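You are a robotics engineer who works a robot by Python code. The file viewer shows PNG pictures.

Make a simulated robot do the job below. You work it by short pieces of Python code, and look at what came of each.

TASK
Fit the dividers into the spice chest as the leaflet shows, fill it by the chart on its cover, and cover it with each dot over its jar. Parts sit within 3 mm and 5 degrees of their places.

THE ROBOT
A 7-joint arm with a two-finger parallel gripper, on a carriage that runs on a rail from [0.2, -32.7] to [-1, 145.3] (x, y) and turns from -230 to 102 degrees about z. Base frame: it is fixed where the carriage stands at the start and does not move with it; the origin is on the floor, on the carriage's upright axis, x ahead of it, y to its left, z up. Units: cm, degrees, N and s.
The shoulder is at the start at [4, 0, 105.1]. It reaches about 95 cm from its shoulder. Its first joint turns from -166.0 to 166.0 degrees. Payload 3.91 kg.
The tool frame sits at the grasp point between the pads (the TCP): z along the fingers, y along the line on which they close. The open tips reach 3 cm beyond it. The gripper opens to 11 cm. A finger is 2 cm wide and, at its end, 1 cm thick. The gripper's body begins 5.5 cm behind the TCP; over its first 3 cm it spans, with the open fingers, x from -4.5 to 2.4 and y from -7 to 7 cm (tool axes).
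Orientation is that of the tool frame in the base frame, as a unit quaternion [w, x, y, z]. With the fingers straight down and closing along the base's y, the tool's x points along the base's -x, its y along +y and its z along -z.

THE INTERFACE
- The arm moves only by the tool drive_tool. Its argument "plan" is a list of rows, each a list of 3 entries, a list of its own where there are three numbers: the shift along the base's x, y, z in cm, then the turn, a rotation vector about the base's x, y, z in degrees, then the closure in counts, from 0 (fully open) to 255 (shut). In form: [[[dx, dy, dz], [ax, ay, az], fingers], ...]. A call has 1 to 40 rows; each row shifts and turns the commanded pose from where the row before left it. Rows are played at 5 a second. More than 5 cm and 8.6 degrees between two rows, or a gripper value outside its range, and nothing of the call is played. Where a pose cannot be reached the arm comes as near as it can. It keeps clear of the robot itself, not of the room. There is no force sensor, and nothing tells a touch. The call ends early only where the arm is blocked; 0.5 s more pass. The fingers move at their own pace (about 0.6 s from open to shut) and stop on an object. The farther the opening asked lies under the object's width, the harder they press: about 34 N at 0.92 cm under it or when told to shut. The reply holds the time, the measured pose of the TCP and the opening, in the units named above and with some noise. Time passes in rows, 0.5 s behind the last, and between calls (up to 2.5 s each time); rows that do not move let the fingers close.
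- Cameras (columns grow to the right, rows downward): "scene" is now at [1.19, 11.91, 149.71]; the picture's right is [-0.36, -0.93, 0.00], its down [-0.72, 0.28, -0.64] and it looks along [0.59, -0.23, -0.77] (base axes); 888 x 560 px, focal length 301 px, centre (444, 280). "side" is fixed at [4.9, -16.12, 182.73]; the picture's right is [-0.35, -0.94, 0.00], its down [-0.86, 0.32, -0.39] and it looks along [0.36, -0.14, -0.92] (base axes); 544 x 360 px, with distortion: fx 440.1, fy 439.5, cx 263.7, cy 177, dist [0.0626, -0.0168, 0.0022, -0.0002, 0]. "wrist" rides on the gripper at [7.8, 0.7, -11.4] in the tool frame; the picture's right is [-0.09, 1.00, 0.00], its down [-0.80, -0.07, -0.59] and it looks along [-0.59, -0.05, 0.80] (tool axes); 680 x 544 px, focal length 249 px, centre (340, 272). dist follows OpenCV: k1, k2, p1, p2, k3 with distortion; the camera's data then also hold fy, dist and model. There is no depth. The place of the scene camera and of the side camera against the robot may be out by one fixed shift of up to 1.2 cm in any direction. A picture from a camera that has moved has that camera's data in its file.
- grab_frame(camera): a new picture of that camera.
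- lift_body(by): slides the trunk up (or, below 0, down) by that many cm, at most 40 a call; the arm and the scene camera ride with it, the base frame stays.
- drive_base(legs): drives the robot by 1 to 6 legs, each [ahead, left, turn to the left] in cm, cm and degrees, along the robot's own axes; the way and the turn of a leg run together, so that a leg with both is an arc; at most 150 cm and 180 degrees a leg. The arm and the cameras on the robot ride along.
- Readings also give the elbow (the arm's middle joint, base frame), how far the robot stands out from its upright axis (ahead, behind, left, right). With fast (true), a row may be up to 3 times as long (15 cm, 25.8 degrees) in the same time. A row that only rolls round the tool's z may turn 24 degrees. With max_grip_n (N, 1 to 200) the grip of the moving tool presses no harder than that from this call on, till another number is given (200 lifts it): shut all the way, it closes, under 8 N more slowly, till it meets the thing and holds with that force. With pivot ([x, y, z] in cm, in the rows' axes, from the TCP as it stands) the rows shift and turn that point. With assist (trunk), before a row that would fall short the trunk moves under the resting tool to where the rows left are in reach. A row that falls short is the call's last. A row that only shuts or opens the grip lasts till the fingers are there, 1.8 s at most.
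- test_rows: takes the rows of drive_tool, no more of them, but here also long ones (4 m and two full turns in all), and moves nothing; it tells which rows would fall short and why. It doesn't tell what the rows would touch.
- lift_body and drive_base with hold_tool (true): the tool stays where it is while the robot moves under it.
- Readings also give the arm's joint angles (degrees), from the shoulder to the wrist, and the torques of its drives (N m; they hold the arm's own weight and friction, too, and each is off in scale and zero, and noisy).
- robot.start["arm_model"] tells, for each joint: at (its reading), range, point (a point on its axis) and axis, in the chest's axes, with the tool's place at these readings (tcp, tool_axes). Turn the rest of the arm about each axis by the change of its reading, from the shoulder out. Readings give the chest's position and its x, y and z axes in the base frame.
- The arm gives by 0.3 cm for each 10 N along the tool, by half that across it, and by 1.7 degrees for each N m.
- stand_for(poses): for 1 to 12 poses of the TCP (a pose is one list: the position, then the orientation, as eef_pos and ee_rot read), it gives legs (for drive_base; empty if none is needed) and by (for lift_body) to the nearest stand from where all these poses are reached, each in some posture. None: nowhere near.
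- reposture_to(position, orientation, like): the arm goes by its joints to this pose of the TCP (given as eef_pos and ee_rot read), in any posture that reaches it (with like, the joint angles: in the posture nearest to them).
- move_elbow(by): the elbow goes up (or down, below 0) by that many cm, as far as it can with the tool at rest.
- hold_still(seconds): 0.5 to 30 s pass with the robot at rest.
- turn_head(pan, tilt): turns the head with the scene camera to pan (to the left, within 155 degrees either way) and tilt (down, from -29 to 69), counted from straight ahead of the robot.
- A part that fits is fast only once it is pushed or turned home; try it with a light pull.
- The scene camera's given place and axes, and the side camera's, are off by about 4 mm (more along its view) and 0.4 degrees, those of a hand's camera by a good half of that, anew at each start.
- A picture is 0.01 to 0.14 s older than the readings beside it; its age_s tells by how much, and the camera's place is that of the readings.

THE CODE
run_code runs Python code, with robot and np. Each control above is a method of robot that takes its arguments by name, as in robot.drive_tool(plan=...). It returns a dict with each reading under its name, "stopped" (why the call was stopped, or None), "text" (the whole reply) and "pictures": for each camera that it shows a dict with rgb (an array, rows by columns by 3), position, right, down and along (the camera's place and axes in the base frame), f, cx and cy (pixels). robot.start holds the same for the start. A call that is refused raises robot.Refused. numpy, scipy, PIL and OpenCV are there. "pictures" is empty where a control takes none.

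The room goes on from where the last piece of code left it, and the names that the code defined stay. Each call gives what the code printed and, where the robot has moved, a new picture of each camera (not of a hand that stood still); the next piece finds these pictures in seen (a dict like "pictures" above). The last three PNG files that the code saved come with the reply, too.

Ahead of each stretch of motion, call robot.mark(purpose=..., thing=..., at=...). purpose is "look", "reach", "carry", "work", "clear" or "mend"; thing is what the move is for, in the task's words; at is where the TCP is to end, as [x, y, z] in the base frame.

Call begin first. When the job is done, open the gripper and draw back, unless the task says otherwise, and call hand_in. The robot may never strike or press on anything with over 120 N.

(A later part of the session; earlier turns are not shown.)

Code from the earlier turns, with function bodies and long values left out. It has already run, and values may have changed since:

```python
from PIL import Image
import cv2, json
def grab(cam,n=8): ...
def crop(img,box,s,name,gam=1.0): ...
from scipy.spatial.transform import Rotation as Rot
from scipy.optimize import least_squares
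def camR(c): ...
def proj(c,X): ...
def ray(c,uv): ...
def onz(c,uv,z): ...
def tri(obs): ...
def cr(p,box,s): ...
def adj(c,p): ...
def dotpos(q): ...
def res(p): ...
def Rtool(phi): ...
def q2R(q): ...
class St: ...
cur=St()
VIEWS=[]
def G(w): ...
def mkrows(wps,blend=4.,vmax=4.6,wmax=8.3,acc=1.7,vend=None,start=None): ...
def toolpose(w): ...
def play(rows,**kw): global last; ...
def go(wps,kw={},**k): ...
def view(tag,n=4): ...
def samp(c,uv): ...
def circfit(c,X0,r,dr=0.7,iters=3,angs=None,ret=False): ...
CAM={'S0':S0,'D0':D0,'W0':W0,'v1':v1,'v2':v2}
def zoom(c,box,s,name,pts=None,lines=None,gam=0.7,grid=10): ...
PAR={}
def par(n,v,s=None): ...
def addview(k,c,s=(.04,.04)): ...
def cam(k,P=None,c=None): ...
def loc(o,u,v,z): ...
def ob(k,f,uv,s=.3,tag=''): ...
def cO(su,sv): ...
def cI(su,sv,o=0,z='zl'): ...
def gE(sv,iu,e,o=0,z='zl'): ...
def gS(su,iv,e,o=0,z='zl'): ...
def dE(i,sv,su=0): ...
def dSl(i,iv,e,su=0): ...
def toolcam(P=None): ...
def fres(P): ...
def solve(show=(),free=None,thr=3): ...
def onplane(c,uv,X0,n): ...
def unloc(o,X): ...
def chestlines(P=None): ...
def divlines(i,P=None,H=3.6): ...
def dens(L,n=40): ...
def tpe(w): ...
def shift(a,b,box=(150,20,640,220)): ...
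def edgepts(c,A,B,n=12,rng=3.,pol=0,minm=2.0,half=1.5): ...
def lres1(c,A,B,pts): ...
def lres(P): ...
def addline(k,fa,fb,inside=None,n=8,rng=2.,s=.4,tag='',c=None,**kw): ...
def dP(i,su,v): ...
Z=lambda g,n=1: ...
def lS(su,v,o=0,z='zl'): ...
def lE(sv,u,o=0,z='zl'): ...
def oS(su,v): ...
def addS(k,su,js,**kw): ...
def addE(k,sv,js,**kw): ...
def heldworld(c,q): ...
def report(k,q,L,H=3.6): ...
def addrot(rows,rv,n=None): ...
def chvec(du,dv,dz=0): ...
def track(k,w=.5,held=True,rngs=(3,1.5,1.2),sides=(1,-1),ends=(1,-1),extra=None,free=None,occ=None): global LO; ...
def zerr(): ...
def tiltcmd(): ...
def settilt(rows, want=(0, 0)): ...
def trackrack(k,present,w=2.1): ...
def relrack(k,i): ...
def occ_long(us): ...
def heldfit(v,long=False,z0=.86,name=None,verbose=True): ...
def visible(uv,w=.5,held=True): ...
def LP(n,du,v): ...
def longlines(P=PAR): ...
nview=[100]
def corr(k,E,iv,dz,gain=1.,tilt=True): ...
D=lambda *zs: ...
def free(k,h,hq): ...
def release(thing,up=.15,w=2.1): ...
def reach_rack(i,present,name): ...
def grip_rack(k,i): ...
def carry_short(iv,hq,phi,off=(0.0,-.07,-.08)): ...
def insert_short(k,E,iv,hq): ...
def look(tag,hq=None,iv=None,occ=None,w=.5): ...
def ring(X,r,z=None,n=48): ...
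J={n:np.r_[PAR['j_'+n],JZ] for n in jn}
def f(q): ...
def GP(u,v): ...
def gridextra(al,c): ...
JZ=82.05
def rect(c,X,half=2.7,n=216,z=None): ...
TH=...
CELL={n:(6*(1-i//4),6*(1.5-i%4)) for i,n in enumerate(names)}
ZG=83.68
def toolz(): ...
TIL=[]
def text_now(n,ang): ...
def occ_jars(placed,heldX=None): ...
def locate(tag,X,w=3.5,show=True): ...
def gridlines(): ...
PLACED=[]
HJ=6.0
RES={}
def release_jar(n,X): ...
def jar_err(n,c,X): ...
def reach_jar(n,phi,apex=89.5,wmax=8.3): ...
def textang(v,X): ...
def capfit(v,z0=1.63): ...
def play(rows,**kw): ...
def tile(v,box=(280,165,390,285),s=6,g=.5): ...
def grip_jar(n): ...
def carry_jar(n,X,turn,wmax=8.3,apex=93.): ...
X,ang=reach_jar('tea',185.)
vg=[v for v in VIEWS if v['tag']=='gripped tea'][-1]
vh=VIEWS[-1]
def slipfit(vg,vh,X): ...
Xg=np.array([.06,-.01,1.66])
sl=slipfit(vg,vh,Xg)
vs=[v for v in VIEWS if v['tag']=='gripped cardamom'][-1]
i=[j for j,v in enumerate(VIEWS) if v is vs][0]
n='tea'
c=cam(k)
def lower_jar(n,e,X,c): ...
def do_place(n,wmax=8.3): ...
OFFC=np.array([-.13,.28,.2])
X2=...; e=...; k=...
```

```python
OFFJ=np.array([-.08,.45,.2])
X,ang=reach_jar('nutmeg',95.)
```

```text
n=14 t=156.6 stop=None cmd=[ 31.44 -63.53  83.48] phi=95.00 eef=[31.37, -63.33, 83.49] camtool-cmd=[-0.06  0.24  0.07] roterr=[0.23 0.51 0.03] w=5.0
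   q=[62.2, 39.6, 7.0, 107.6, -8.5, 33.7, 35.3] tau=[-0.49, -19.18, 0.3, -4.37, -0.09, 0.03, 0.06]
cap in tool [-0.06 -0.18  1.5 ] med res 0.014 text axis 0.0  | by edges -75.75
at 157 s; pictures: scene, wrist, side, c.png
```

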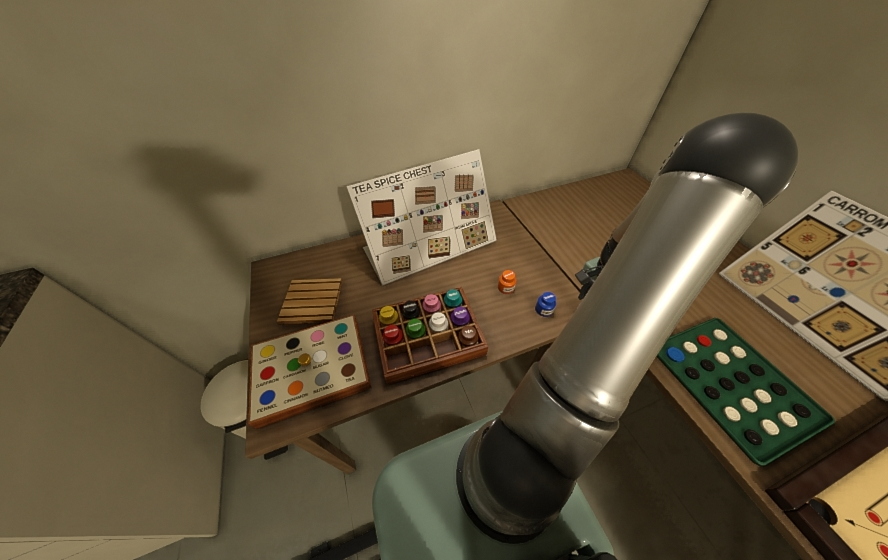

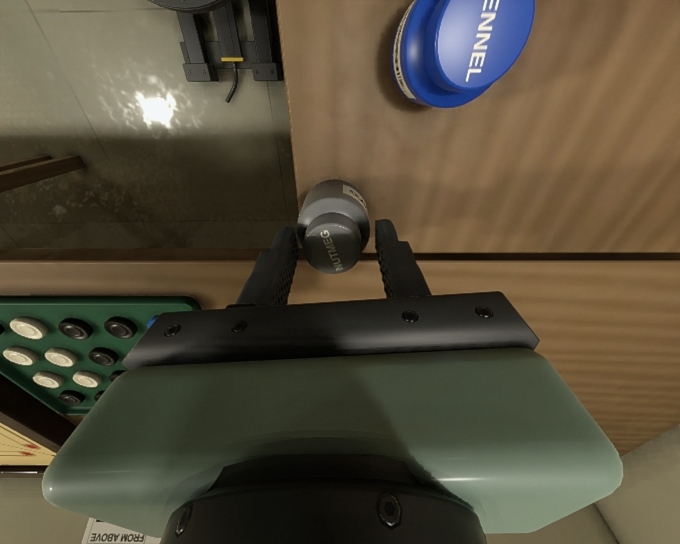

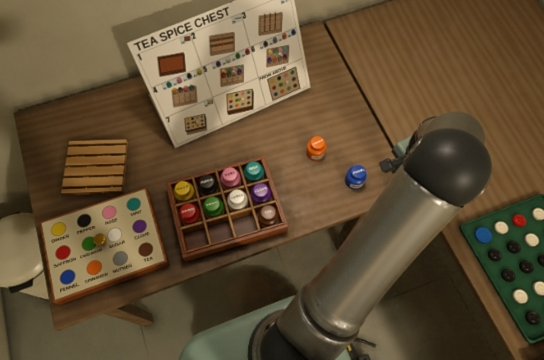

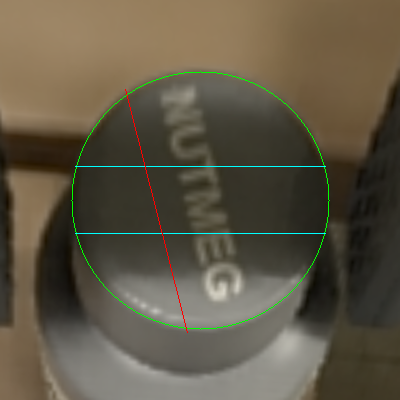

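```python
OFFC=np.array([-.06,.26,.18])
if do_place('nutmeg'): X,ang=reach_jar('cinnamon',205.)
```

```text
cap in tool [-0.06 -0.18  1.5 ] med res 0.014 text axis 0.0  | by edges -75.75
n=2 t=157.5 stop=None cmd=[ 31.27 -63.6   83.61] phi=95.00 eef=[31.13, -63.49, 83.73] camtool-cmd=[0.04 0.08 0.18] roterr=[0.17 0.38 0.01] w=3.45
   q=[62.4, 39.3, 7.0, 107.7, -8.4, 33.9, 35.0] tau=[0.23, -19.77, 0.04, -4.93, 0.02, 0.11, 0.02]
cap in tool [-0.09 -0.03  1.67] med res 0.015 text axis 0.0  | by edges -76.25
text yaw 198.8 turn 157.9
n=24 t=162.8 stop=None cmd=[ 34.97 -23.04  89.29] phi=252.85 eef=[34.89, -22.97, 89.43] camtool-cmd=[-0.23  0.06  0.21] roterr=[-0.08  0.03 -0.1 ] w=3.41
   q=[46.8, 19.2, 48.8, 142.5, -31.7, 28.3, -43.7] tau=[0.42, -9.86, 1.78, -3.34, 0.09, 0.14, -0.04]
v148 [ 0.004  0.125 -0.196 -0.092 -0.576 -0.075] sd [0.026 0.023 0.042 0.138 0.173 0.044] n 101 inl 0.96 tool-cmd [-0.22  0.18  0.01]
slip [-0.02  0.03  0.26  0.09  0.09] rms 0.84
top/bottom vs cell [[-0.17, -0.06, 87.38], [-0.11, -0.08, 81.38]]
n=5 t=164.2 stop=None cmd=[ 35.05 -23.01  85.44] phi=252.85 eef=[34.91, -22.82, 85.44] camtool-cmd=[-0.09  0.23  0.11] roterr=[ 0.    0.11 -0.18] w=3.41
   q=[36.7, 24.9, 38.0, 142.9, -42.5, 22.7, -33.7] tau=[0.5, -12.03, 1.63, -2.85, -0.03, 0.09, -0.01]
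v149 [-0.048 -0.035 -0.04  -0.216 -0.526 -0.055] sd [0.012 0.019 0.031 0.207 0.124 0.037] n 93 inl 0.97 tool-cmd [-0.14  0.19  0.07]
top/bottom vs cell [[-0.01, -0.01, 83.59], [0.03, -0.03, 77.59]]
n=2 t=165.1 stop=None cmd=[ 35.04 -22.99  84.89] phi=252.85 eef=[34.88, -22.81, 85.12] camtool-cmd=[-0.19  0.16  0.33] roterr=[-0.03  0.24 -0.31] w=3.41
   q=[35.4, 25.5, 36.6, 143.0, -43.8, 21.9, -32.5] tau=[-0.26, -11.13, 1.24, -2.8, -0.03, 0.0, 0.05]
v150 [ 0.054 -0.002 -0.149 -0.217 -0.68   0.1  ] sd [0.012 0.018 0.031 0.206 0.124 0.039] n 92 inl 0.97 tool-cmd [-0.14  0.16  0.18]
top/bottom vs cell [[-0.02, -0.03, 83.14], [0.03, -0.05, 77.14]]
n=2 t=165.6 stop=None cmd=[ 35.04 -22.99  84.99] phi=252.85 eef=[34.84, -22.81, 85.15] camtool-cmd=[-0.02  0.17  0.3 ] roterr=[-0.11  0.05 -0.13] w=4.72
   q=[35.6, 25.4, 36.8, 143.0, -43.6, 22.0, -32.7] tau=[0.28, -11.98, 1.76, -2.52, 0.01, 0.13, -0.05]
v151 [-0.112 -0.004 -0.141 -0.136 -0.475 -0.059] sd [0.012 0.015 0.029 0.17  0.125 0.04 ] n 89 inl 0.96 tool-cmd [-0.13  0.16  0.16]
cap in tool [-0.01  0.29  2.06] med res 0.035 text axis 90.0  | by edges -78.75
RELEASED nutmeg (array([-0.31, -0.05]), np.float64(-2.5))
n=11 t=168.3 stop=None cmd=[ 48.23 -47.75  83.48] phi=205.00 eef=[47.88, -47.56, 83.69] camtool-cmd=[-0.29  0.09  0.34] roterr=[-0.13  0.05 -0.19] w=4.98
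   q=[51.6, 43.5, 27.6, 105.8, -31.1, 38.3, -30.3] tau=[0.61, -19.75, 2.96, -4.28, -0.06, -0.04, -0.02]
cap in tool [-0.19 -0.1   1.67] med res 0.01 text axis -17.8  | by edges -18.5
at 168 s; pictures: scene, wrist, side, a.png, b.png, c.png
```

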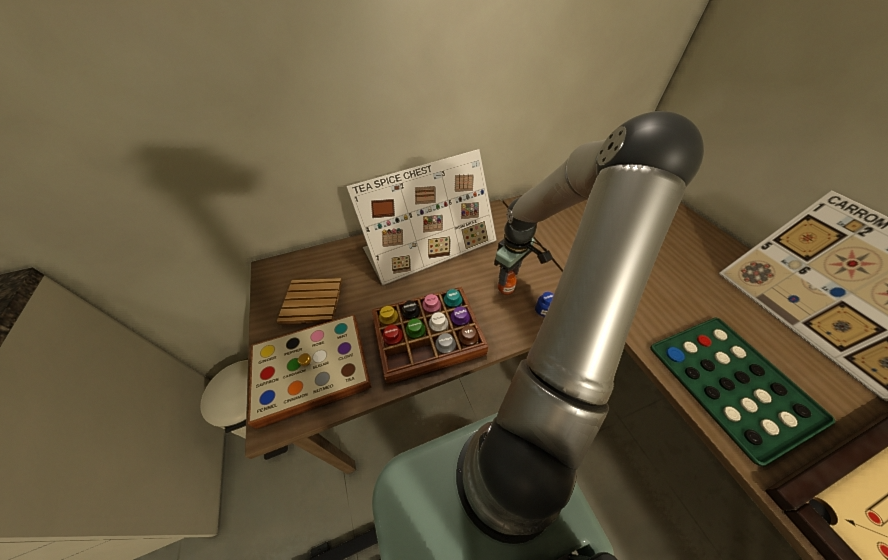

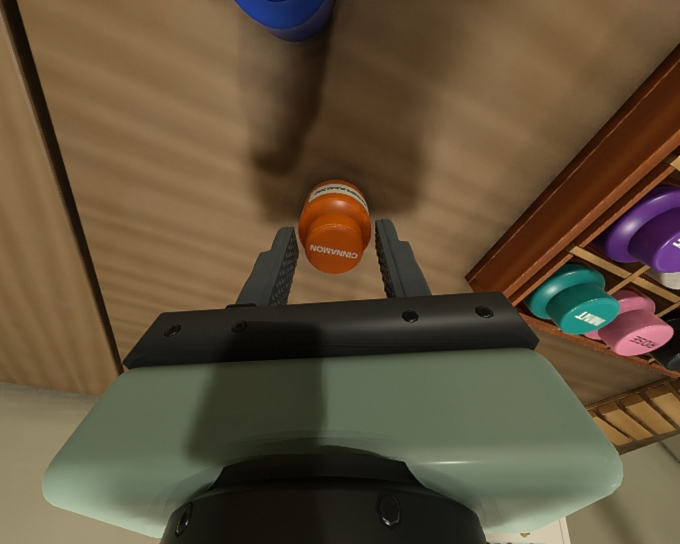

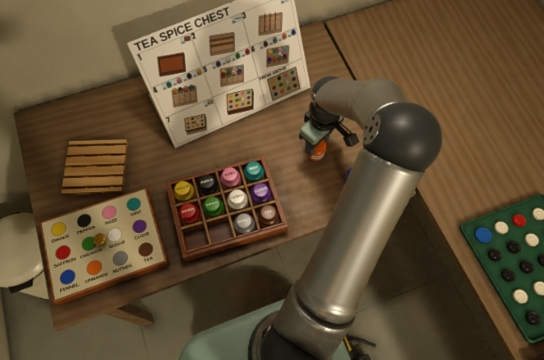

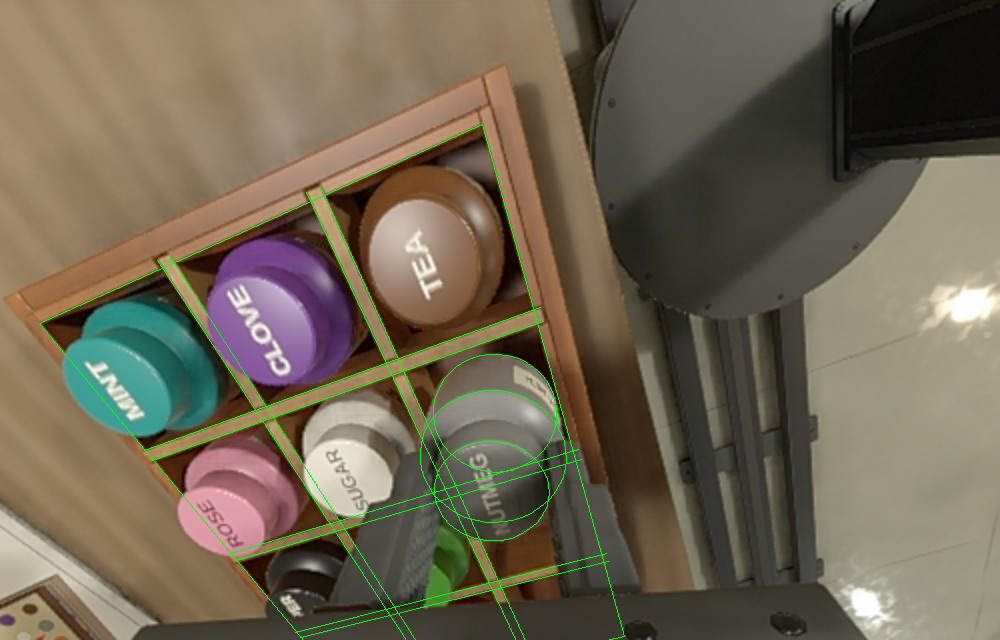

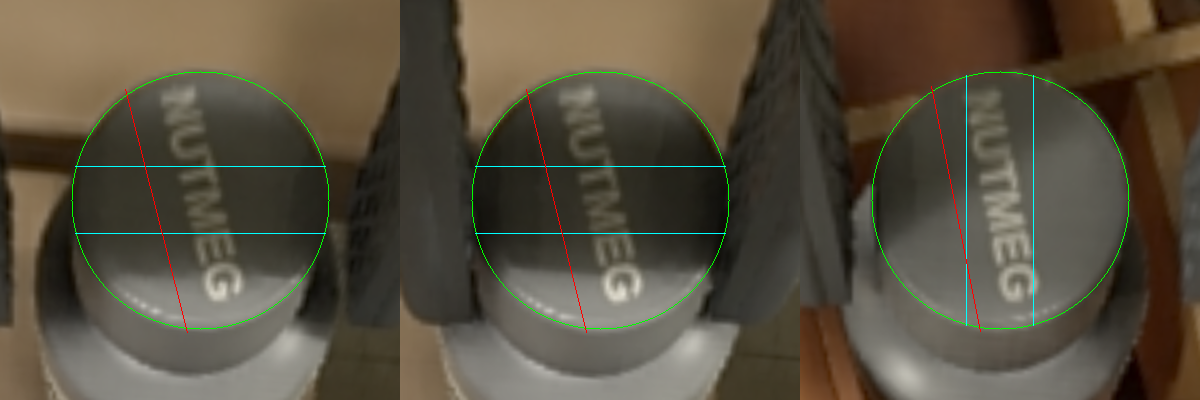

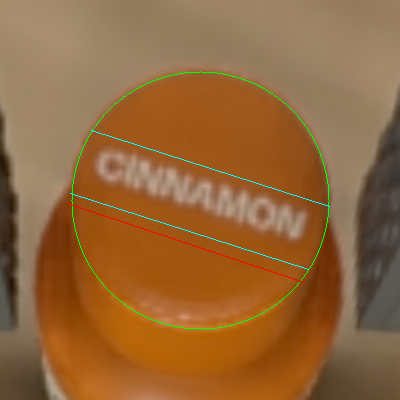

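```python
Image.fromarray(np.hstack([tile(CAM['v150'],(270,150,400,295),5),tile(CAM['v151'],(270,150,400,295),5)])).save('a.png')
Dn=adj(grab('side',10),PAR['D0'])
def capsin(c,ns,z=83.06,dr=.4):
    out={}
    for n in ns:
        X,r,e,m=circfit(c,loc(PAR['chest'],*CELL[n],z),1.75,dr=dr); out[n]=unloc(PAR['chest'],X)[0,:2]-CELL[n]; print(n,out[n].round(2),round(r,2),round(e,3),m)
    return out
capsin(Dn,PLACED)
zoom(Dn,(160,150,300,265),9,'b.png',lines=[ring(loc(PAR['chest'],*CELL[n],83.06),1.75) for n in PLACED],gam=.8)
```

```text
mint [ 0.09 -0.09] 1.74 0.022 60
rose [0.27 0.01] 1.77 0.024 60
pepper [ 0.05 -0.05] 1.76 0.03 60
ginger [0.07 0.02] 1.79 0.03 60
clove [-0.02 -0.05] 1.67 0.026 60
sugar [ 0.07 -0.08] 1.76 0.026 60
cardamom [0.01 0.11] 1.75 0.025 60
saffron [-0.01  0.01] 1.69 0.032 60
tea [ 0.05 -0.13] 1.7 0.021 60
nutmeg [-0.27  0.  ] 1.75 0.025 60
at 168 s; pictures: a.png, b.png
```

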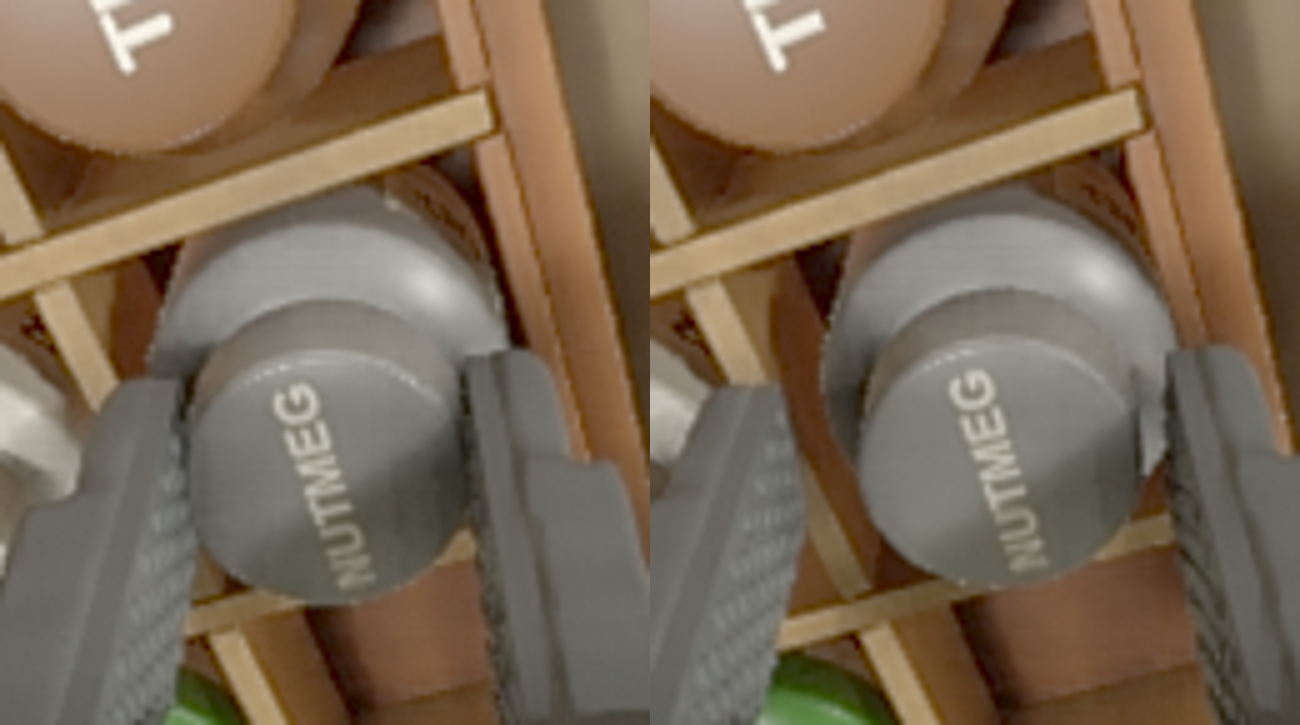

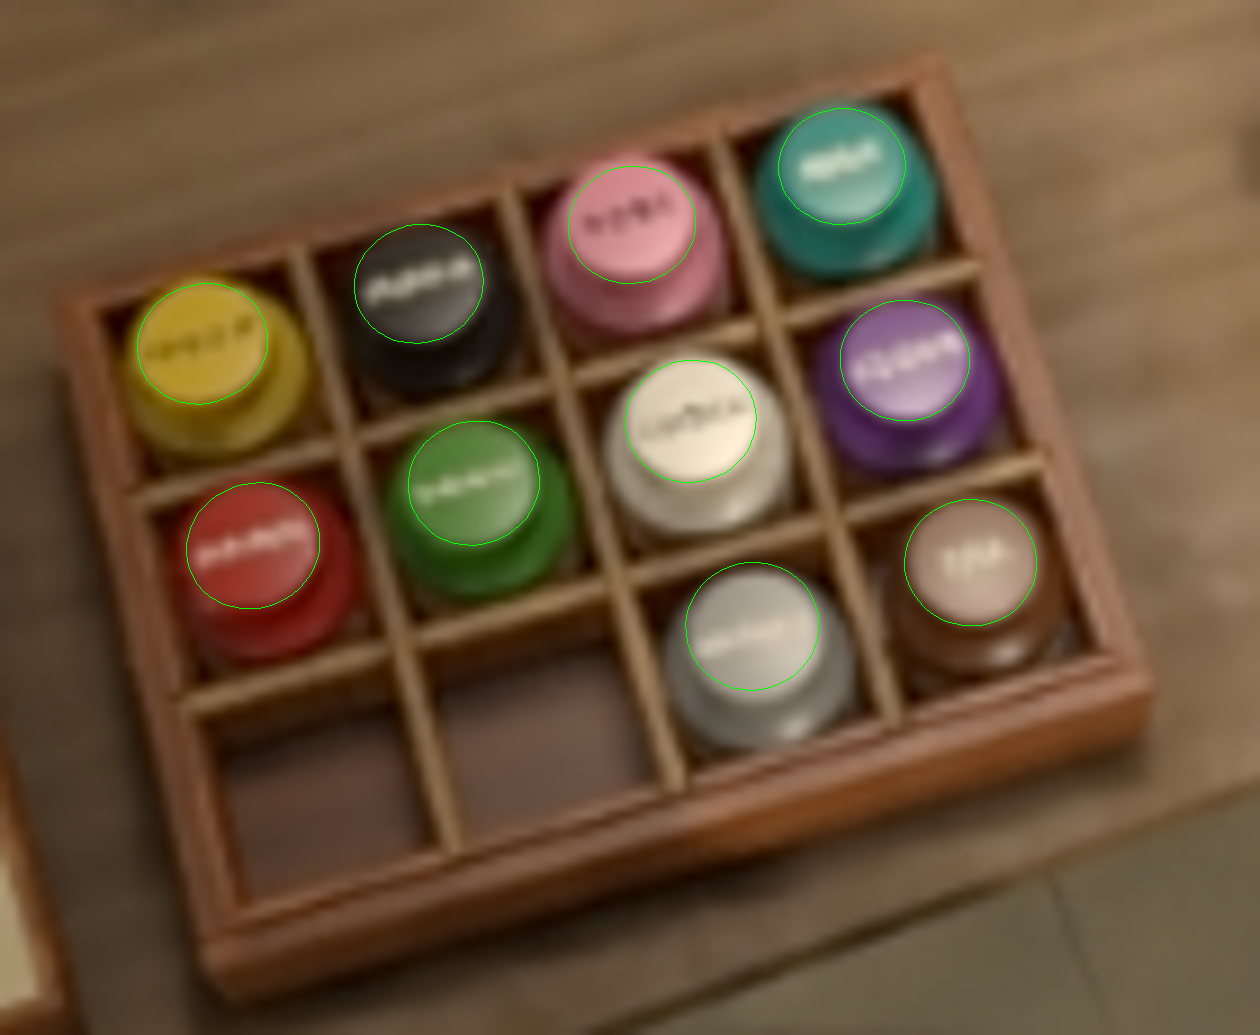

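```python
for k in('v120','v124','v128','v136','v140','v148'):
    X,r,e,m=circfit(cam(k),loc(PAR['chest'],6.15,-3,83.08),1.75,dr=.35); print(k,'rose',(unloc(PAR['chest'],X)[0,:2]-CELL['rose']).round(2),round(r,2),round(e,3))
def release_jar(n,X):
    robot.mark(purpose='clear',thing=n+' jar',at=[cur.p[0],cur.p[1],89.])
    play([[[0,0,.05],[0,0,0],int(G(3.3))],[[0,0,0],[0,0,0],int(G(3.75))]]+Z(G(4.7)))
    k,c,q=locate('released '+n,X,w=4.7); X2,a2,t=capfit(CAM[k],c['tp'][2]-83.08); TIL.append(t)
    top=c['tp']+c['tR']@X2; e=unloc(PAR['chest'],top)[0,:2]-CELL[n]; yaw=((a2+cur.phi-PAR['chest'][2])+90)%180-90
    RES[n]=(e.round(2),round(yaw,1)); print('RELEASED',n,RES[n])
    if n not in PLACED: PLACED.append(n)
OFFC=np.array([-.1,.2,.18])
do_place('cinnamon')
```

```text
v120 rose [0.17 0.05] 1.74 0.019
v124 rose [0.16 0.09] 1.76 0.01
v128 rose [-0.03 -0.06] 1.6 0.043
v136 rose [0.15 0.05] 1.76 0.01
v140 rose [0.14 0.09] 1.76 0.01
v148 rose [0.12 0.05] 1.77 0.014
cap in tool [-0.19 -0.1   1.67] med res 0.01 text axis -17.8  | by edges -18.5
n=2 t=169.2 stop=None cmd=[ 48.44 -47.76  83.44] phi=205.00 eef=[48.05, -47.55, 83.51] camtool-cmd=[-0.23  0.07  0.3 ] roterr=[-0.14 -0.06 -0.21] w=3.42
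   q=[51.4, 43.8, 27.6, 105.2, -31.0, 38.6, -30.3] tau=[0.3, -18.03, 3.16, -4.29, -0.01, -0.05, 0.0]
cap in tool [-0.09 -0.01  1.6 ] med res 0.011 text axis -18.5  | by edges -18.5
text yaw 6.5 turn -9.9
n=13 t=172.2 stop=None cmd=[ 35.33 -16.93  89.22] phi=195.10 eef=[34.95, -16.93, 89.29] camtool-cmd=[-0.34 -0.15  0.12] roterr=[-0.    0.37  0.03] w=3.42
   q=[25.2, 17.2, 37.1, 141.3, -23.1, 27.0, 16.4] tau=[0.74, -10.42, 1.08, -3.33, 0.03, 0.01, 0.03]
v152 [ 0.046  0.133  0.06   0.11  -0.033  0.085] sd [0.018 0.025 0.017 0.102 0.116 0.045] n 95 inl 0.96 tool-cmd [-0.29 -0.01  0.18]
slip [-0.06 -0.01  0.1   0.47  0.15] rms 0.5
top/bottom vs cell [[-0.13, -0.21, 87.7], [-0.17, -0.2, 81.7]]
n=5 t=173.7 stop=None cmd=[ 35.41 -16.81  85.05] phi=195.10 eef=[35.3, -16.8, 85.23] camtool-cmd=[-0.12 -0.11  0.27] roterr=[ 0.02  0.3  -0.07] w=3.42
   q=[16.3, 23.8, 27.9, 141.6, -32.6, 20.5, 25.4] tau=[-0.26, -11.75, 1.02, -3.0, -0.1, 0.01, 0.05]
v153 [-0.08   0.118  0.052  0.104 -0.051  0.198] sd [0.011 0.016 0.013 0.082 0.112 0.045] n 79 inl 0.91 tool-cmd [-0.2   0.01  0.32]
top/bottom vs cell [[0.04, -0.06, 83.67], [0.02, -0.05, 77.67]]
n=2 t=174.4 stop=None cmd=[ 35.39 -16.76  84.41] phi=195.10 eef=[35.23, -16.74, 84.74] camtool-cmd=[-0.1   0.06  0.26] roterr=[0.   0.28 0.07] w=3.42
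   q=[14.9, 24.7, 26.4, 141.5, -33.9, 19.4, 26.6] tau=[-0.42, -12.51, 0.9, -2.6, -0.15, 0.0, 0.04]
v154 [-0.039  0.001  0.07   0.045 -0.009  0.095] sd [0.01  0.016 0.012 0.082 0.114 0.048] n 74 inl 0.92 tool-cmd [-0.14  0.06  0.33]
top/bottom vs cell [[0.07, 0.04, 83.04], [0.04, 0.05, 77.04]]
n=3 t=175.7 stop=None cmd=[ 35.39 -16.76  84.46] phi=195.10 eef=[35.22, -16.75, 84.72] camtool-cmd=[-0.11  0.05  0.2 ] roterr=[-0.    0.27  0.07] w=4.66
   q=[14.8, 24.8, 26.3, 141.6, -34.0, 19.4, 26.7] tau=[0.37, -12.59, 1.14, -2.49, -0.02, 0.07, 0.05]
v155 [-0.042 -0.012  0.076  0.097 -0.026  0.102] sd [0.01  0.015 0.012 0.079 0.115 0.046] n 67 inl 0.97 tool-cmd [-0.15  0.04  0.27]
cap in tool [-0.17 -0.02  1.65] med res 0.02 text axis -17.5  | by edges -17.5
RELEASED cinnamon (array([0.08, 0.02]), np.float64(1.0))
at 176 s; pictures: scene, wrist, side, a.png, b.png
```

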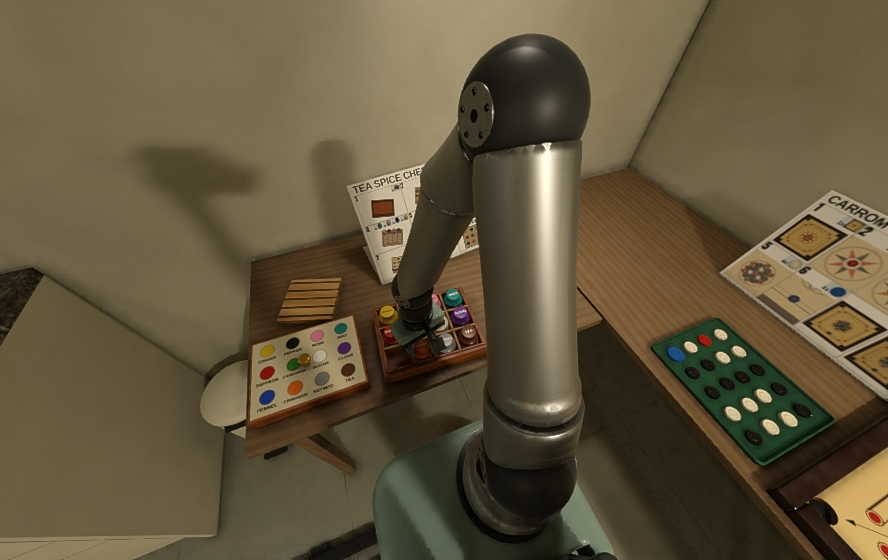

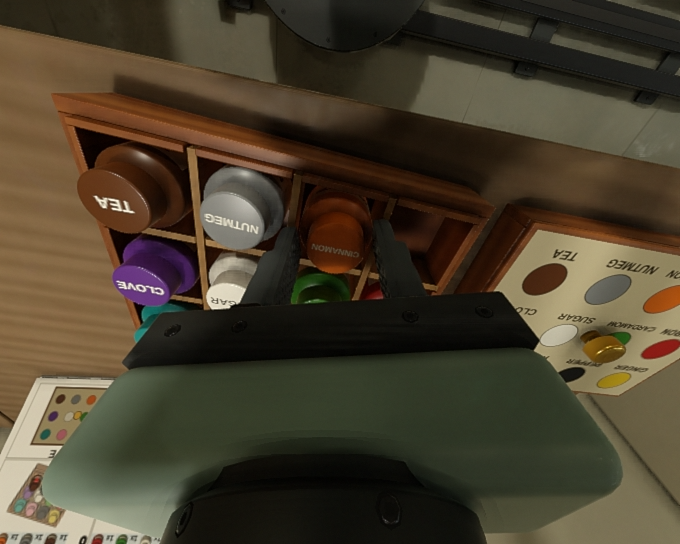

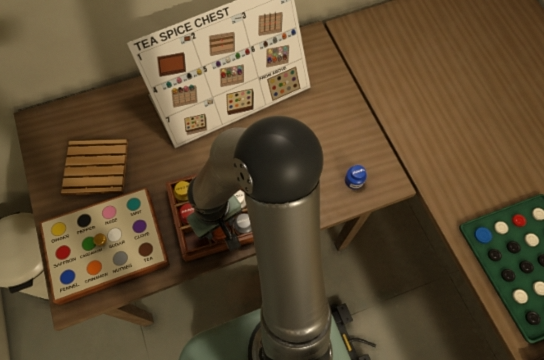

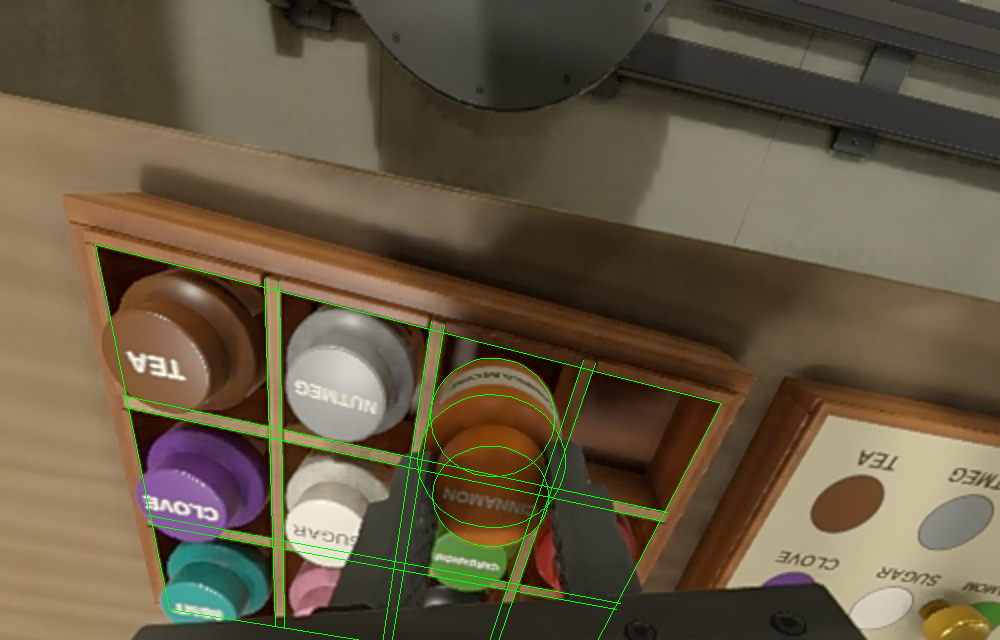

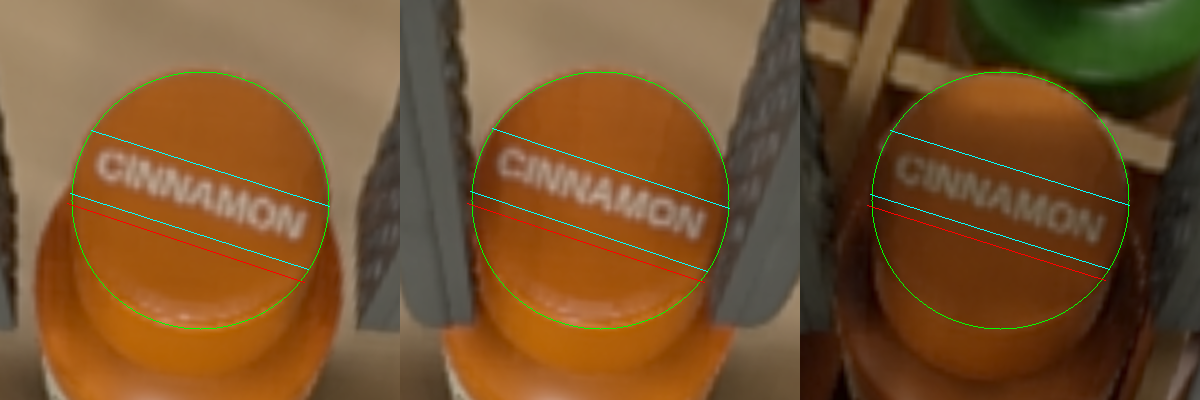

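```python
ee=[]
for k in('v152','v153','v154','v155'):
    for n in('nutmeg','tea'):
        X,r,e,m=circfit(cam(k),loc(PAR['chest'],*CELL[n],83.08),1.75,dr=.45); d=unloc(PAR['chest'],X)[0,:2]-CELL[n]; print(k,n,d.round(2),round(r,2),round(e,3))
        if n=='nutmeg': ee.append(d)
d=np.median(ee,0); print(d,np.linalg.norm(d))
if np.linalg.norm(d)>.22:
    n='nutmeg'; T=loc(PAR['chest'],CELL[n][0]+d[0],CELL[n][1]+d[1],84.75)-[-.14,.1,.25]
    robot.mark(purpose='mend',thing='nutmeg jar',at=list(T))
    up=cur.p.copy(); up[2]=87.6
    play(mkrows([(up,cur.phi,cur.g),(np.r_[T[:2],87.6],cur.phi,cur.g),(T,cur.phi,cur.g,1.8)],blend=1.2))
    PLACED.remove(n)
    k,c,q=locate('at nutmeg',np.array([0,0,1.67]),w=4.7); X,a,t=capfit(CAM[k],c['tp'][2]-83.08); e=jar_err(n,c,X); Image.fromarray(t).save('a.png')
```

```text
v152 nutmeg [-0.29 -0.  ] 1.74 0.022
v152 tea [ 0.03 -0.07] 1.71 0.019
v153 nutmeg [-0.17 -0.21] 1.89 0.077
v153 tea [ 0.03 -0.05] 1.72 0.031
v154 nutmeg [-0.18 -0.16] 1.86 0.07
v154 tea [0.04 0.01] 1.75 0.012
v155 nutmeg [-0.19 -0.17] 1.86 0.095
v155 tea [ 0.03 -0.  ] 1.74 0.019
[-0.183 -0.165] 0.2470183172978934
n=6 t=177.3 stop=None cmd=[ 34.91 -22.95  84.5 ] phi=195.10 eef=[34.63, -22.84, 84.68] camtool-cmd=[-0.17 -0.05  0.22] roterr=[0.06 0.33 0.01] w=4.66
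   q=[26.8, 24.1, 26.9, 143.2, -35.3, 18.7, 16.8] tau=[-0.08, -12.21, 0.87, -2.57, -0.11, 0.01, 0.05]
v156 [-0.052  0.186  0.011  0.088 -0.021  0.199] sd [0.01  0.018 0.014 0.095 0.134 0.052] n 56 inl 0.86 tool-cmd [-0.22  0.14  0.23]
cap in tool [-0.07  0.07  1.65] med res 0.043 text axis -21.2  | by edges -21.0
top/bottom vs cell [[-0.23, -0.04, 83.08], [-0.26, -0.03, 77.08]]
at 177 s; pictures: scene, wrist, side, a.png
```

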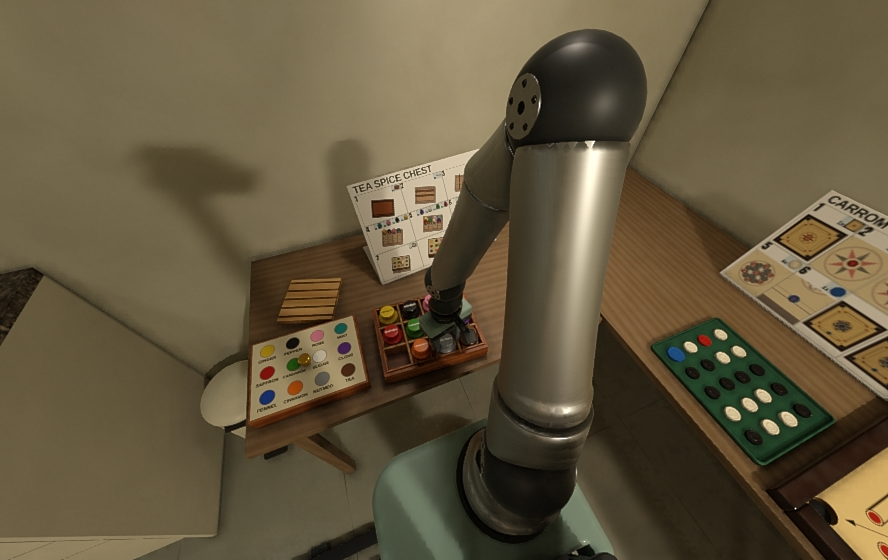

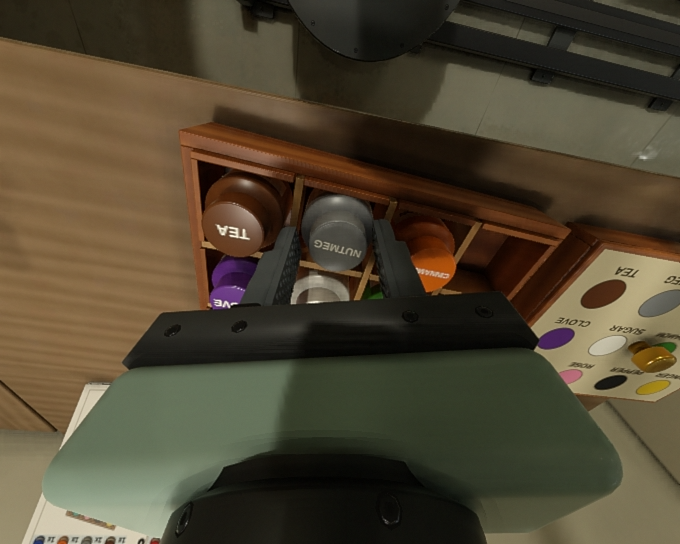

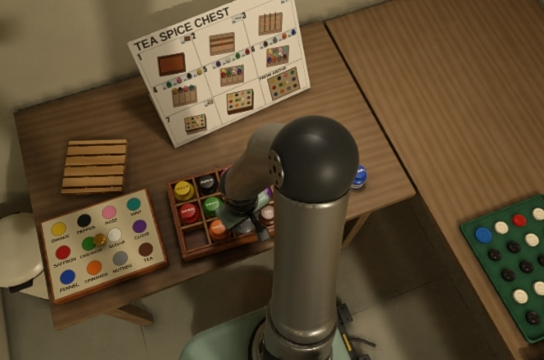

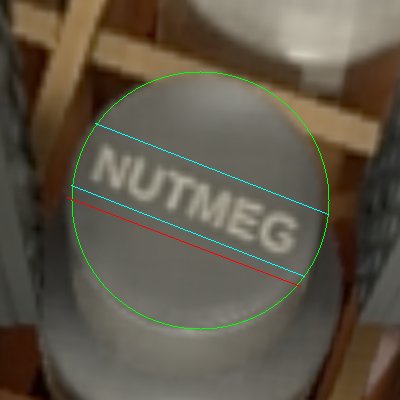

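```python
n='nutmeg'; g=int(G(2.6))
play(Z(g))
d=chvec(.27,.08,0)
play([[[0,0,.3],[0,0,0],g],[list(map(float,d)),[0,0,2.6],g],[[0,0,-.2],[0,0,0],g],[[0,0,-.13],[0,0,0],g]])
k,c,q=locate('nutmeg centred',X); X2,a,t=capfit(CAM[k],c['tp'][2]-83.08); e=jar_err(n,c,X2)
if np.abs(e[:,:2]).max()<.15:
    release_jar(n,X2); Image.fromarray(np.hstack([t,TIL[-1]])).save('b.png')
```

```text
n=1 t=178.1 stop=None cmd=[ 34.91 -22.95  84.5 ] phi=195.10 eef=[34.64, -22.85, 84.7] camtool-cmd=[-0.16 -0.06  0.24] roterr=[-0.04  0.31  0.03] w=3.42
   q=[26.6, 24.0, 26.8, 143.2, -35.3, 18.7, 16.9] tau=[-0.1, -12.29, 0.76, -2.53, -0.1, 0.13, 0.04]
n=4 t=179.3 stop=None cmd=[ 35.19 -22.89  84.47] phi=197.70 eef=[35.03, -22.91, 84.75] camtool-cmd=[-0.06 -0.01  0.37] roterr=[-0.14  0.23 -0.17] w=3.42
   q=[27.0, 24.3, 27.4, 142.7, -35.7, 19.2, 15.1] tau=[0.3, -11.97, 1.44, -2.74, 0.01, 0.05, -0.04]
v157 [-0.099  0.133 -0.044  0.136 -0.054  0.031] sd [0.009 0.014 0.012 0.084 0.126 0.044] n 60 inl 0.92 tool-cmd [-0.16  0.12  0.32]
cap in tool [-0.04 -0.02  1.71] med res 0.018 text axis -21.5  | by edges -21.25
top/bottom vs cell [[0.1, -0.07, 83.08], [0.08, -0.07, 77.08]]
n=3 t=180.6 stop=None cmd=[ 35.19 -22.89  84.52] phi=197.70 eef=[35.04, -22.91, 84.73] camtool-cmd=[-0.05 -0.01  0.3 ] roterr=[-0.13  0.22 -0.17] w=4.66
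   q=[27.0, 24.3, 27.4, 142.6, -35.8, 19.1, 15.1] tau=[0.19, -11.78, 1.13, -2.31, -0.01, 0.06, 0.0]
v158 [-0.095  0.118 -0.055  0.142 -0.101  0.026] sd [0.01  0.016 0.013 0.093 0.144 0.045] n 57 inl 0.91 tool-cmd [-0.15  0.11  0.24]
cap in tool [-0.01 -0.02  1.68] med res 0.019 text axis -21.5  | by edges -21.25
RELEASED nutmeg (array([ 0.09, -0.09]), np.float64(-0.3))
at 181 s; pictures: scene, wrist, side, b.png
```

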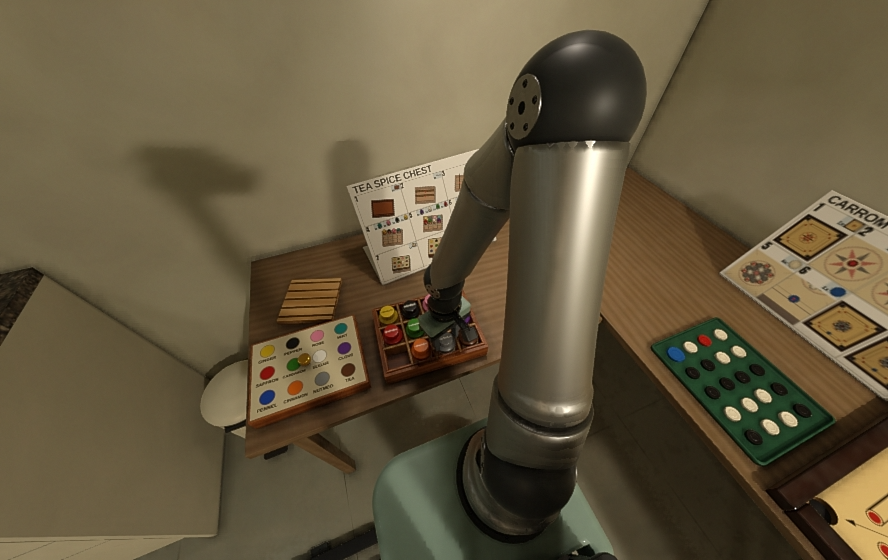

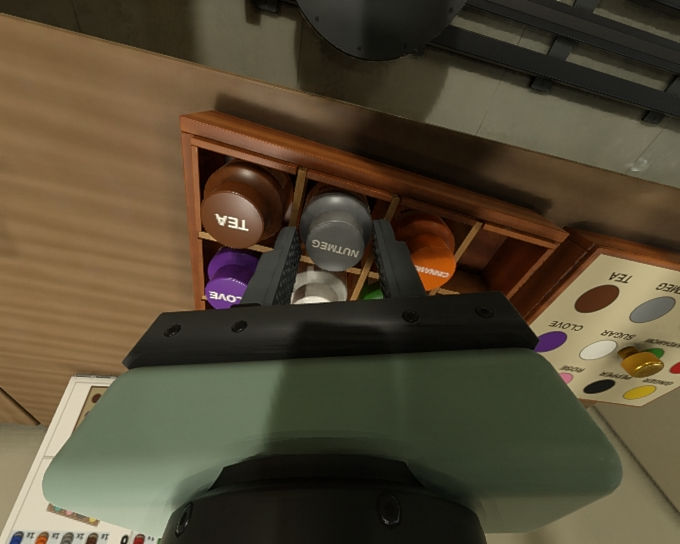

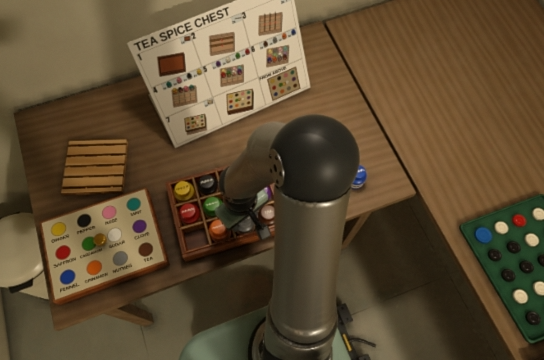

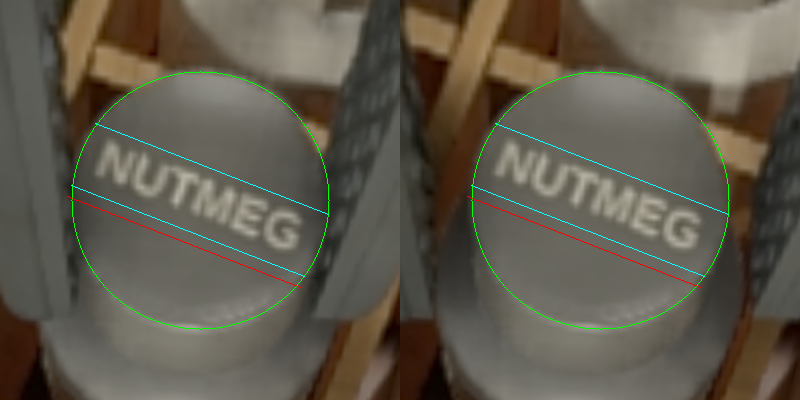

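```python
OFFJ=np.array([-.15,.3,.2]); OFFC=np.array([-.18,.08,.2]); J['fennel'][:2]=[37.12,-53.58]
X,ang=reach_jar('fennel',190.)
if np.abs(X[:2]).max()<.5: do_place('fennel')
```

```text
n=12 t=183.5 stop=None cmd=[ 37.27 -53.88  83.48] phi=190.00 eef=[37.1, -53.79, 83.69] camtool-cmd=[-0.11  0.05  0.25] roterr=[ 0.01 -0.18  0.05] w=4.97
   q=[65.6, 38.5, 26.2, 115.6, -30.6, 32.5, -28.0] tau=[0.02, -18.06, 2.27, -3.82, -0.05, -0.03, 0.06]
cap in tool [ 0.08 -0.05  1.64] med res 0.012 text axis -10.2  | by edges -10.25
cap in tool [ 0.08 -0.05  1.64] med res 0.012 text axis -10.2  | by edges -10.25
n=2 t=184.4 stop=None cmd=[ 37.19 -53.94  83.47] phi=190.00 eef=[36.96, -53.84, 83.76] camtool-cmd=[-0.02  0.18  0.28] roterr=[-0.09 -0.17 -0.08] w=3.4
   q=[65.7, 38.4, 26.2, 115.7, -30.6, 32.5, -28.2] tau=[0.1, -17.38, 2.52, -3.97, -0.04, -0.03, -0.04]
cap in tool [ 0.08 -0.01  1.65] med res 0.01 text axis -10.2  | by edges -10.25
text yaw -0.2 turn -3.1
n=16 t=188.1 stop=None cmd=[ 35.93 -10.78  89.25] phi=186.85 eef=[35.57, -10.72, 89.39] camtool-cmd=[-0.35  0.05  0.19] roterr=[-0.16  0.04  0.09] w=3.4
   q=[17.0, 20.4, 40.3, 137.9, -27.6, 29.3, 39.1] tau=[-0.18, -10.68, 1.69, -3.42, -0.11, -0.05, 0.05]
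v159 [ 0.035  0.019  0.012 -0.035  0.035 -0.03 ] sd [0.021 0.019 0.041 0.105 0.104 0.047] n 92 inl 0.95 tool-cmd [-0.32  0.07  0.2 ]
slip [-0.   -0.    0.    0.01  0.01] rms 0.29
top/bottom vs cell [[-0.13, -0.02, 87.8], [-0.14, -0.04, 81.8]]
n=5 t=189.4 stop=None cmd=[ 36.01 -10.76  84.98] phi=186.85 eef=[35.84, -10.56, 84.94] camtool-cmd=[-0.11  0.12  0.14] roterr=[-0.02 -0.02  0.1 ] w=3.4
   q=[9.7, 27.1, 32.3, 138.1, -38.4, 23.2, 48.8] tau=[0.7, -13.26, 2.18, -2.67, 0.02, 0.05, -0.06]
v160 [-0.084 -0.007 -0.084 -0.146  0.049 -0.055] sd [0.017 0.015 0.038 0.114 0.121 0.053] n 64 inl 0.94 tool-cmd [-0.2   0.11  0.06]
top/bottom vs cell [[0.07, 0.05, 83.39], [0.07, 0.03, 77.39]]
n=2 t=190.2 stop=None cmd=[ 35.95 -10.79  84.62] phi=186.85 eef=[35.61, -10.69, 84.64] camtool-cmd=[-0.18  0.03  0.07] roterr=[-0.18 -0.    0.19] w=3.4
   q=[9.0, 27.3, 31.6, 138.3, -39.0, 22.7, 49.4] tau=[-0.43, -12.4, 1.5, -3.01, -0.08, 0.01, 0.06]
v161 [-0.071  0.08   0.066 -0.056  0.047 -0.081] sd [0.018 0.015 0.035 0.101 0.121 0.06 ] n 60 inl 0.9 tool-cmd [-0.25  0.11  0.13]
top/bottom vs cell [[-0.05, 0.0, 83.11], [-0.05, -0.02, 77.11]]
n=3 t=191.3 stop=None cmd=[ 35.95 -10.79  84.67] phi=186.85 eef=[35.62, -10.69, 84.68] camtool-cmd=[-0.17  0.03  0.06] roterr=[-0.18  0.    0.17] w=4.68
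   q=[9.1, 27.3, 31.7, 138.3, -38.9, 22.7, 49.3] tau=[0.02, -12.18, 1.98, -2.6, 0.0, 0.06, 0.05]
v162 [-0.065  0.092  0.071 -0.076  0.05  -0.118] sd [0.019 0.019 0.045 0.114 0.123 0.058] n 60 inl 0.93 tool-cmd [-0.23  0.12  0.13]
cap in tool [ 0.22 -0.13  1.72] med res 0.067 text axis -9.8  | by edges -10.25
RELEASED fennel (array([-0.15, -0.13]), np.float64(0.2))
at 191 s; pictures: scene, wrist, side, c.png, a.png, b.png
```

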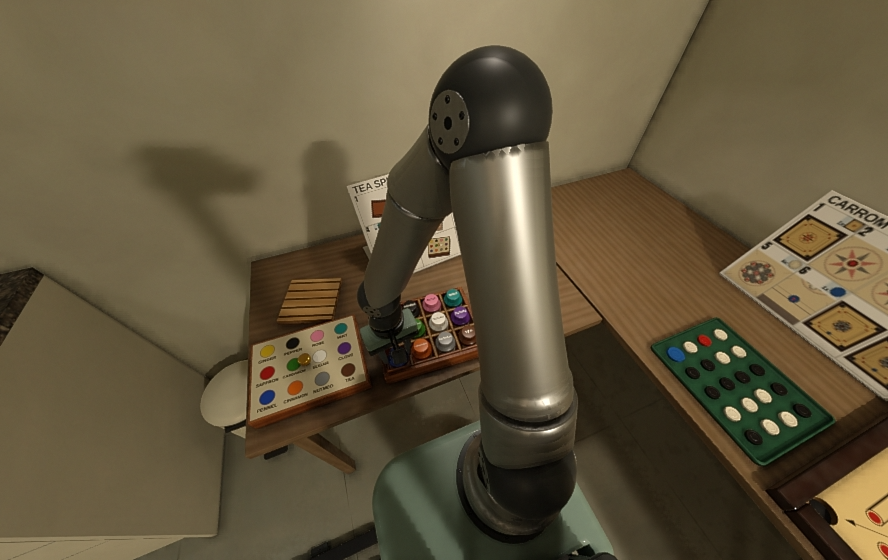

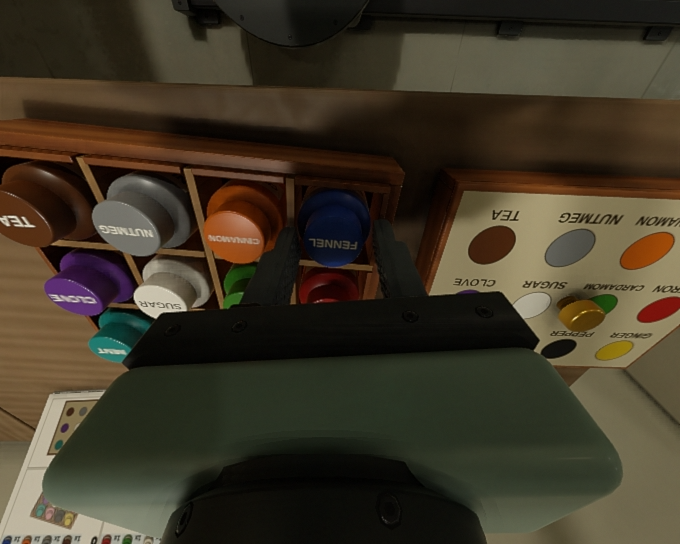

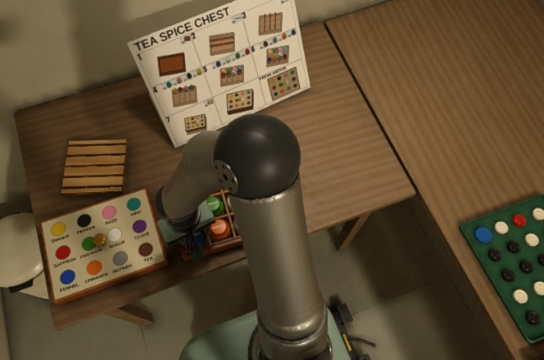

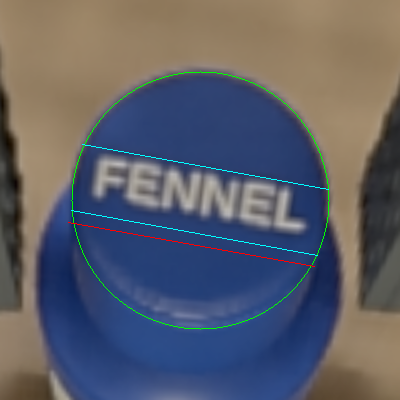

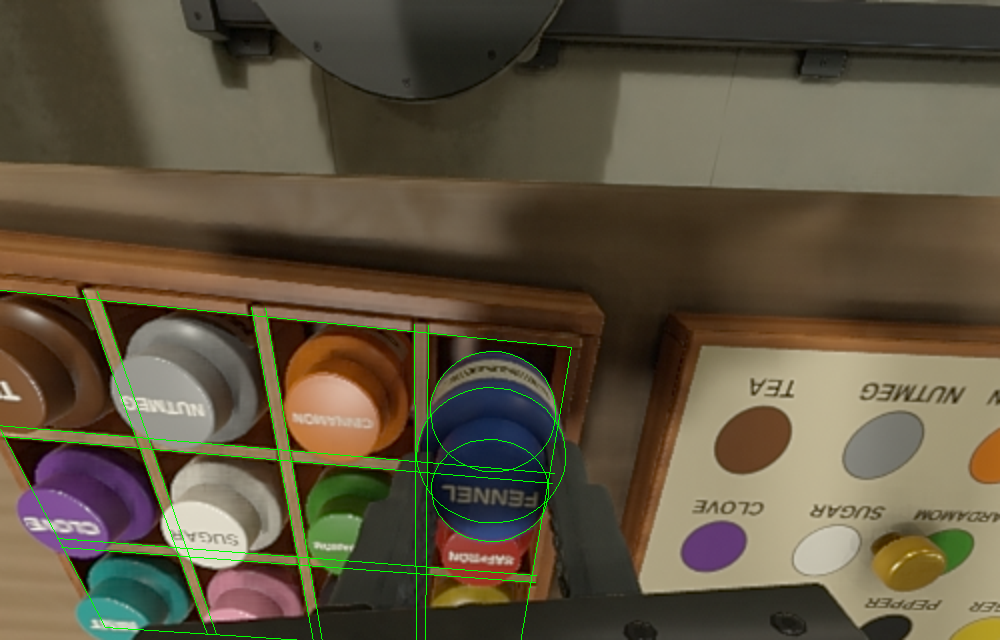

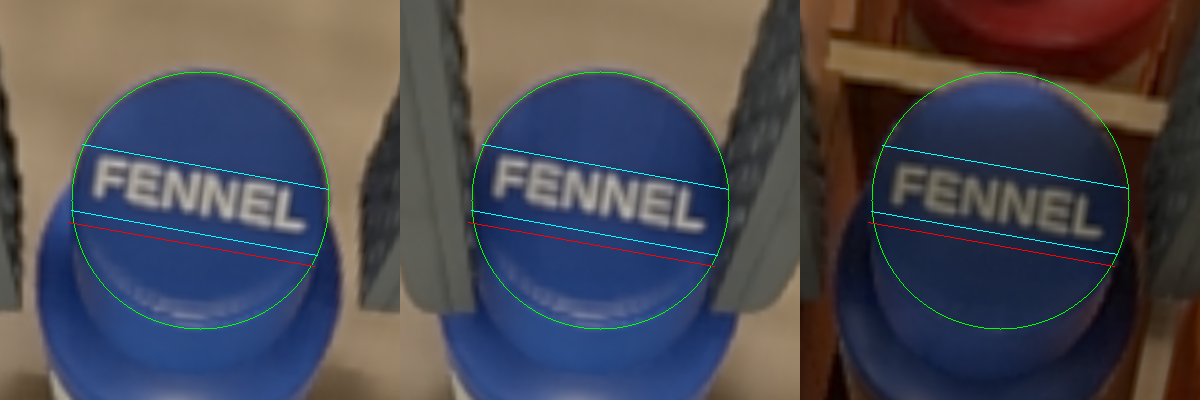

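```python
slipfit(CAM['v161'],CAM['v162'],np.array([.08,-.01,1.65]))
zoom(CAM['v162'],(545,280,635,350),12,'a.png',gam=.7); zoom(CAM['v140'],(400,50,680,310),5,'b.png',gam=.6); zoom(CAM['v2'],(560,60,680,170),9,'c.png',gam=.7)
```

```text
slip [-0.01 -0.14  0.51 -0.44  0.01] rms 0.6
at 191 s; pictures: a.png, b.png, c.png
```

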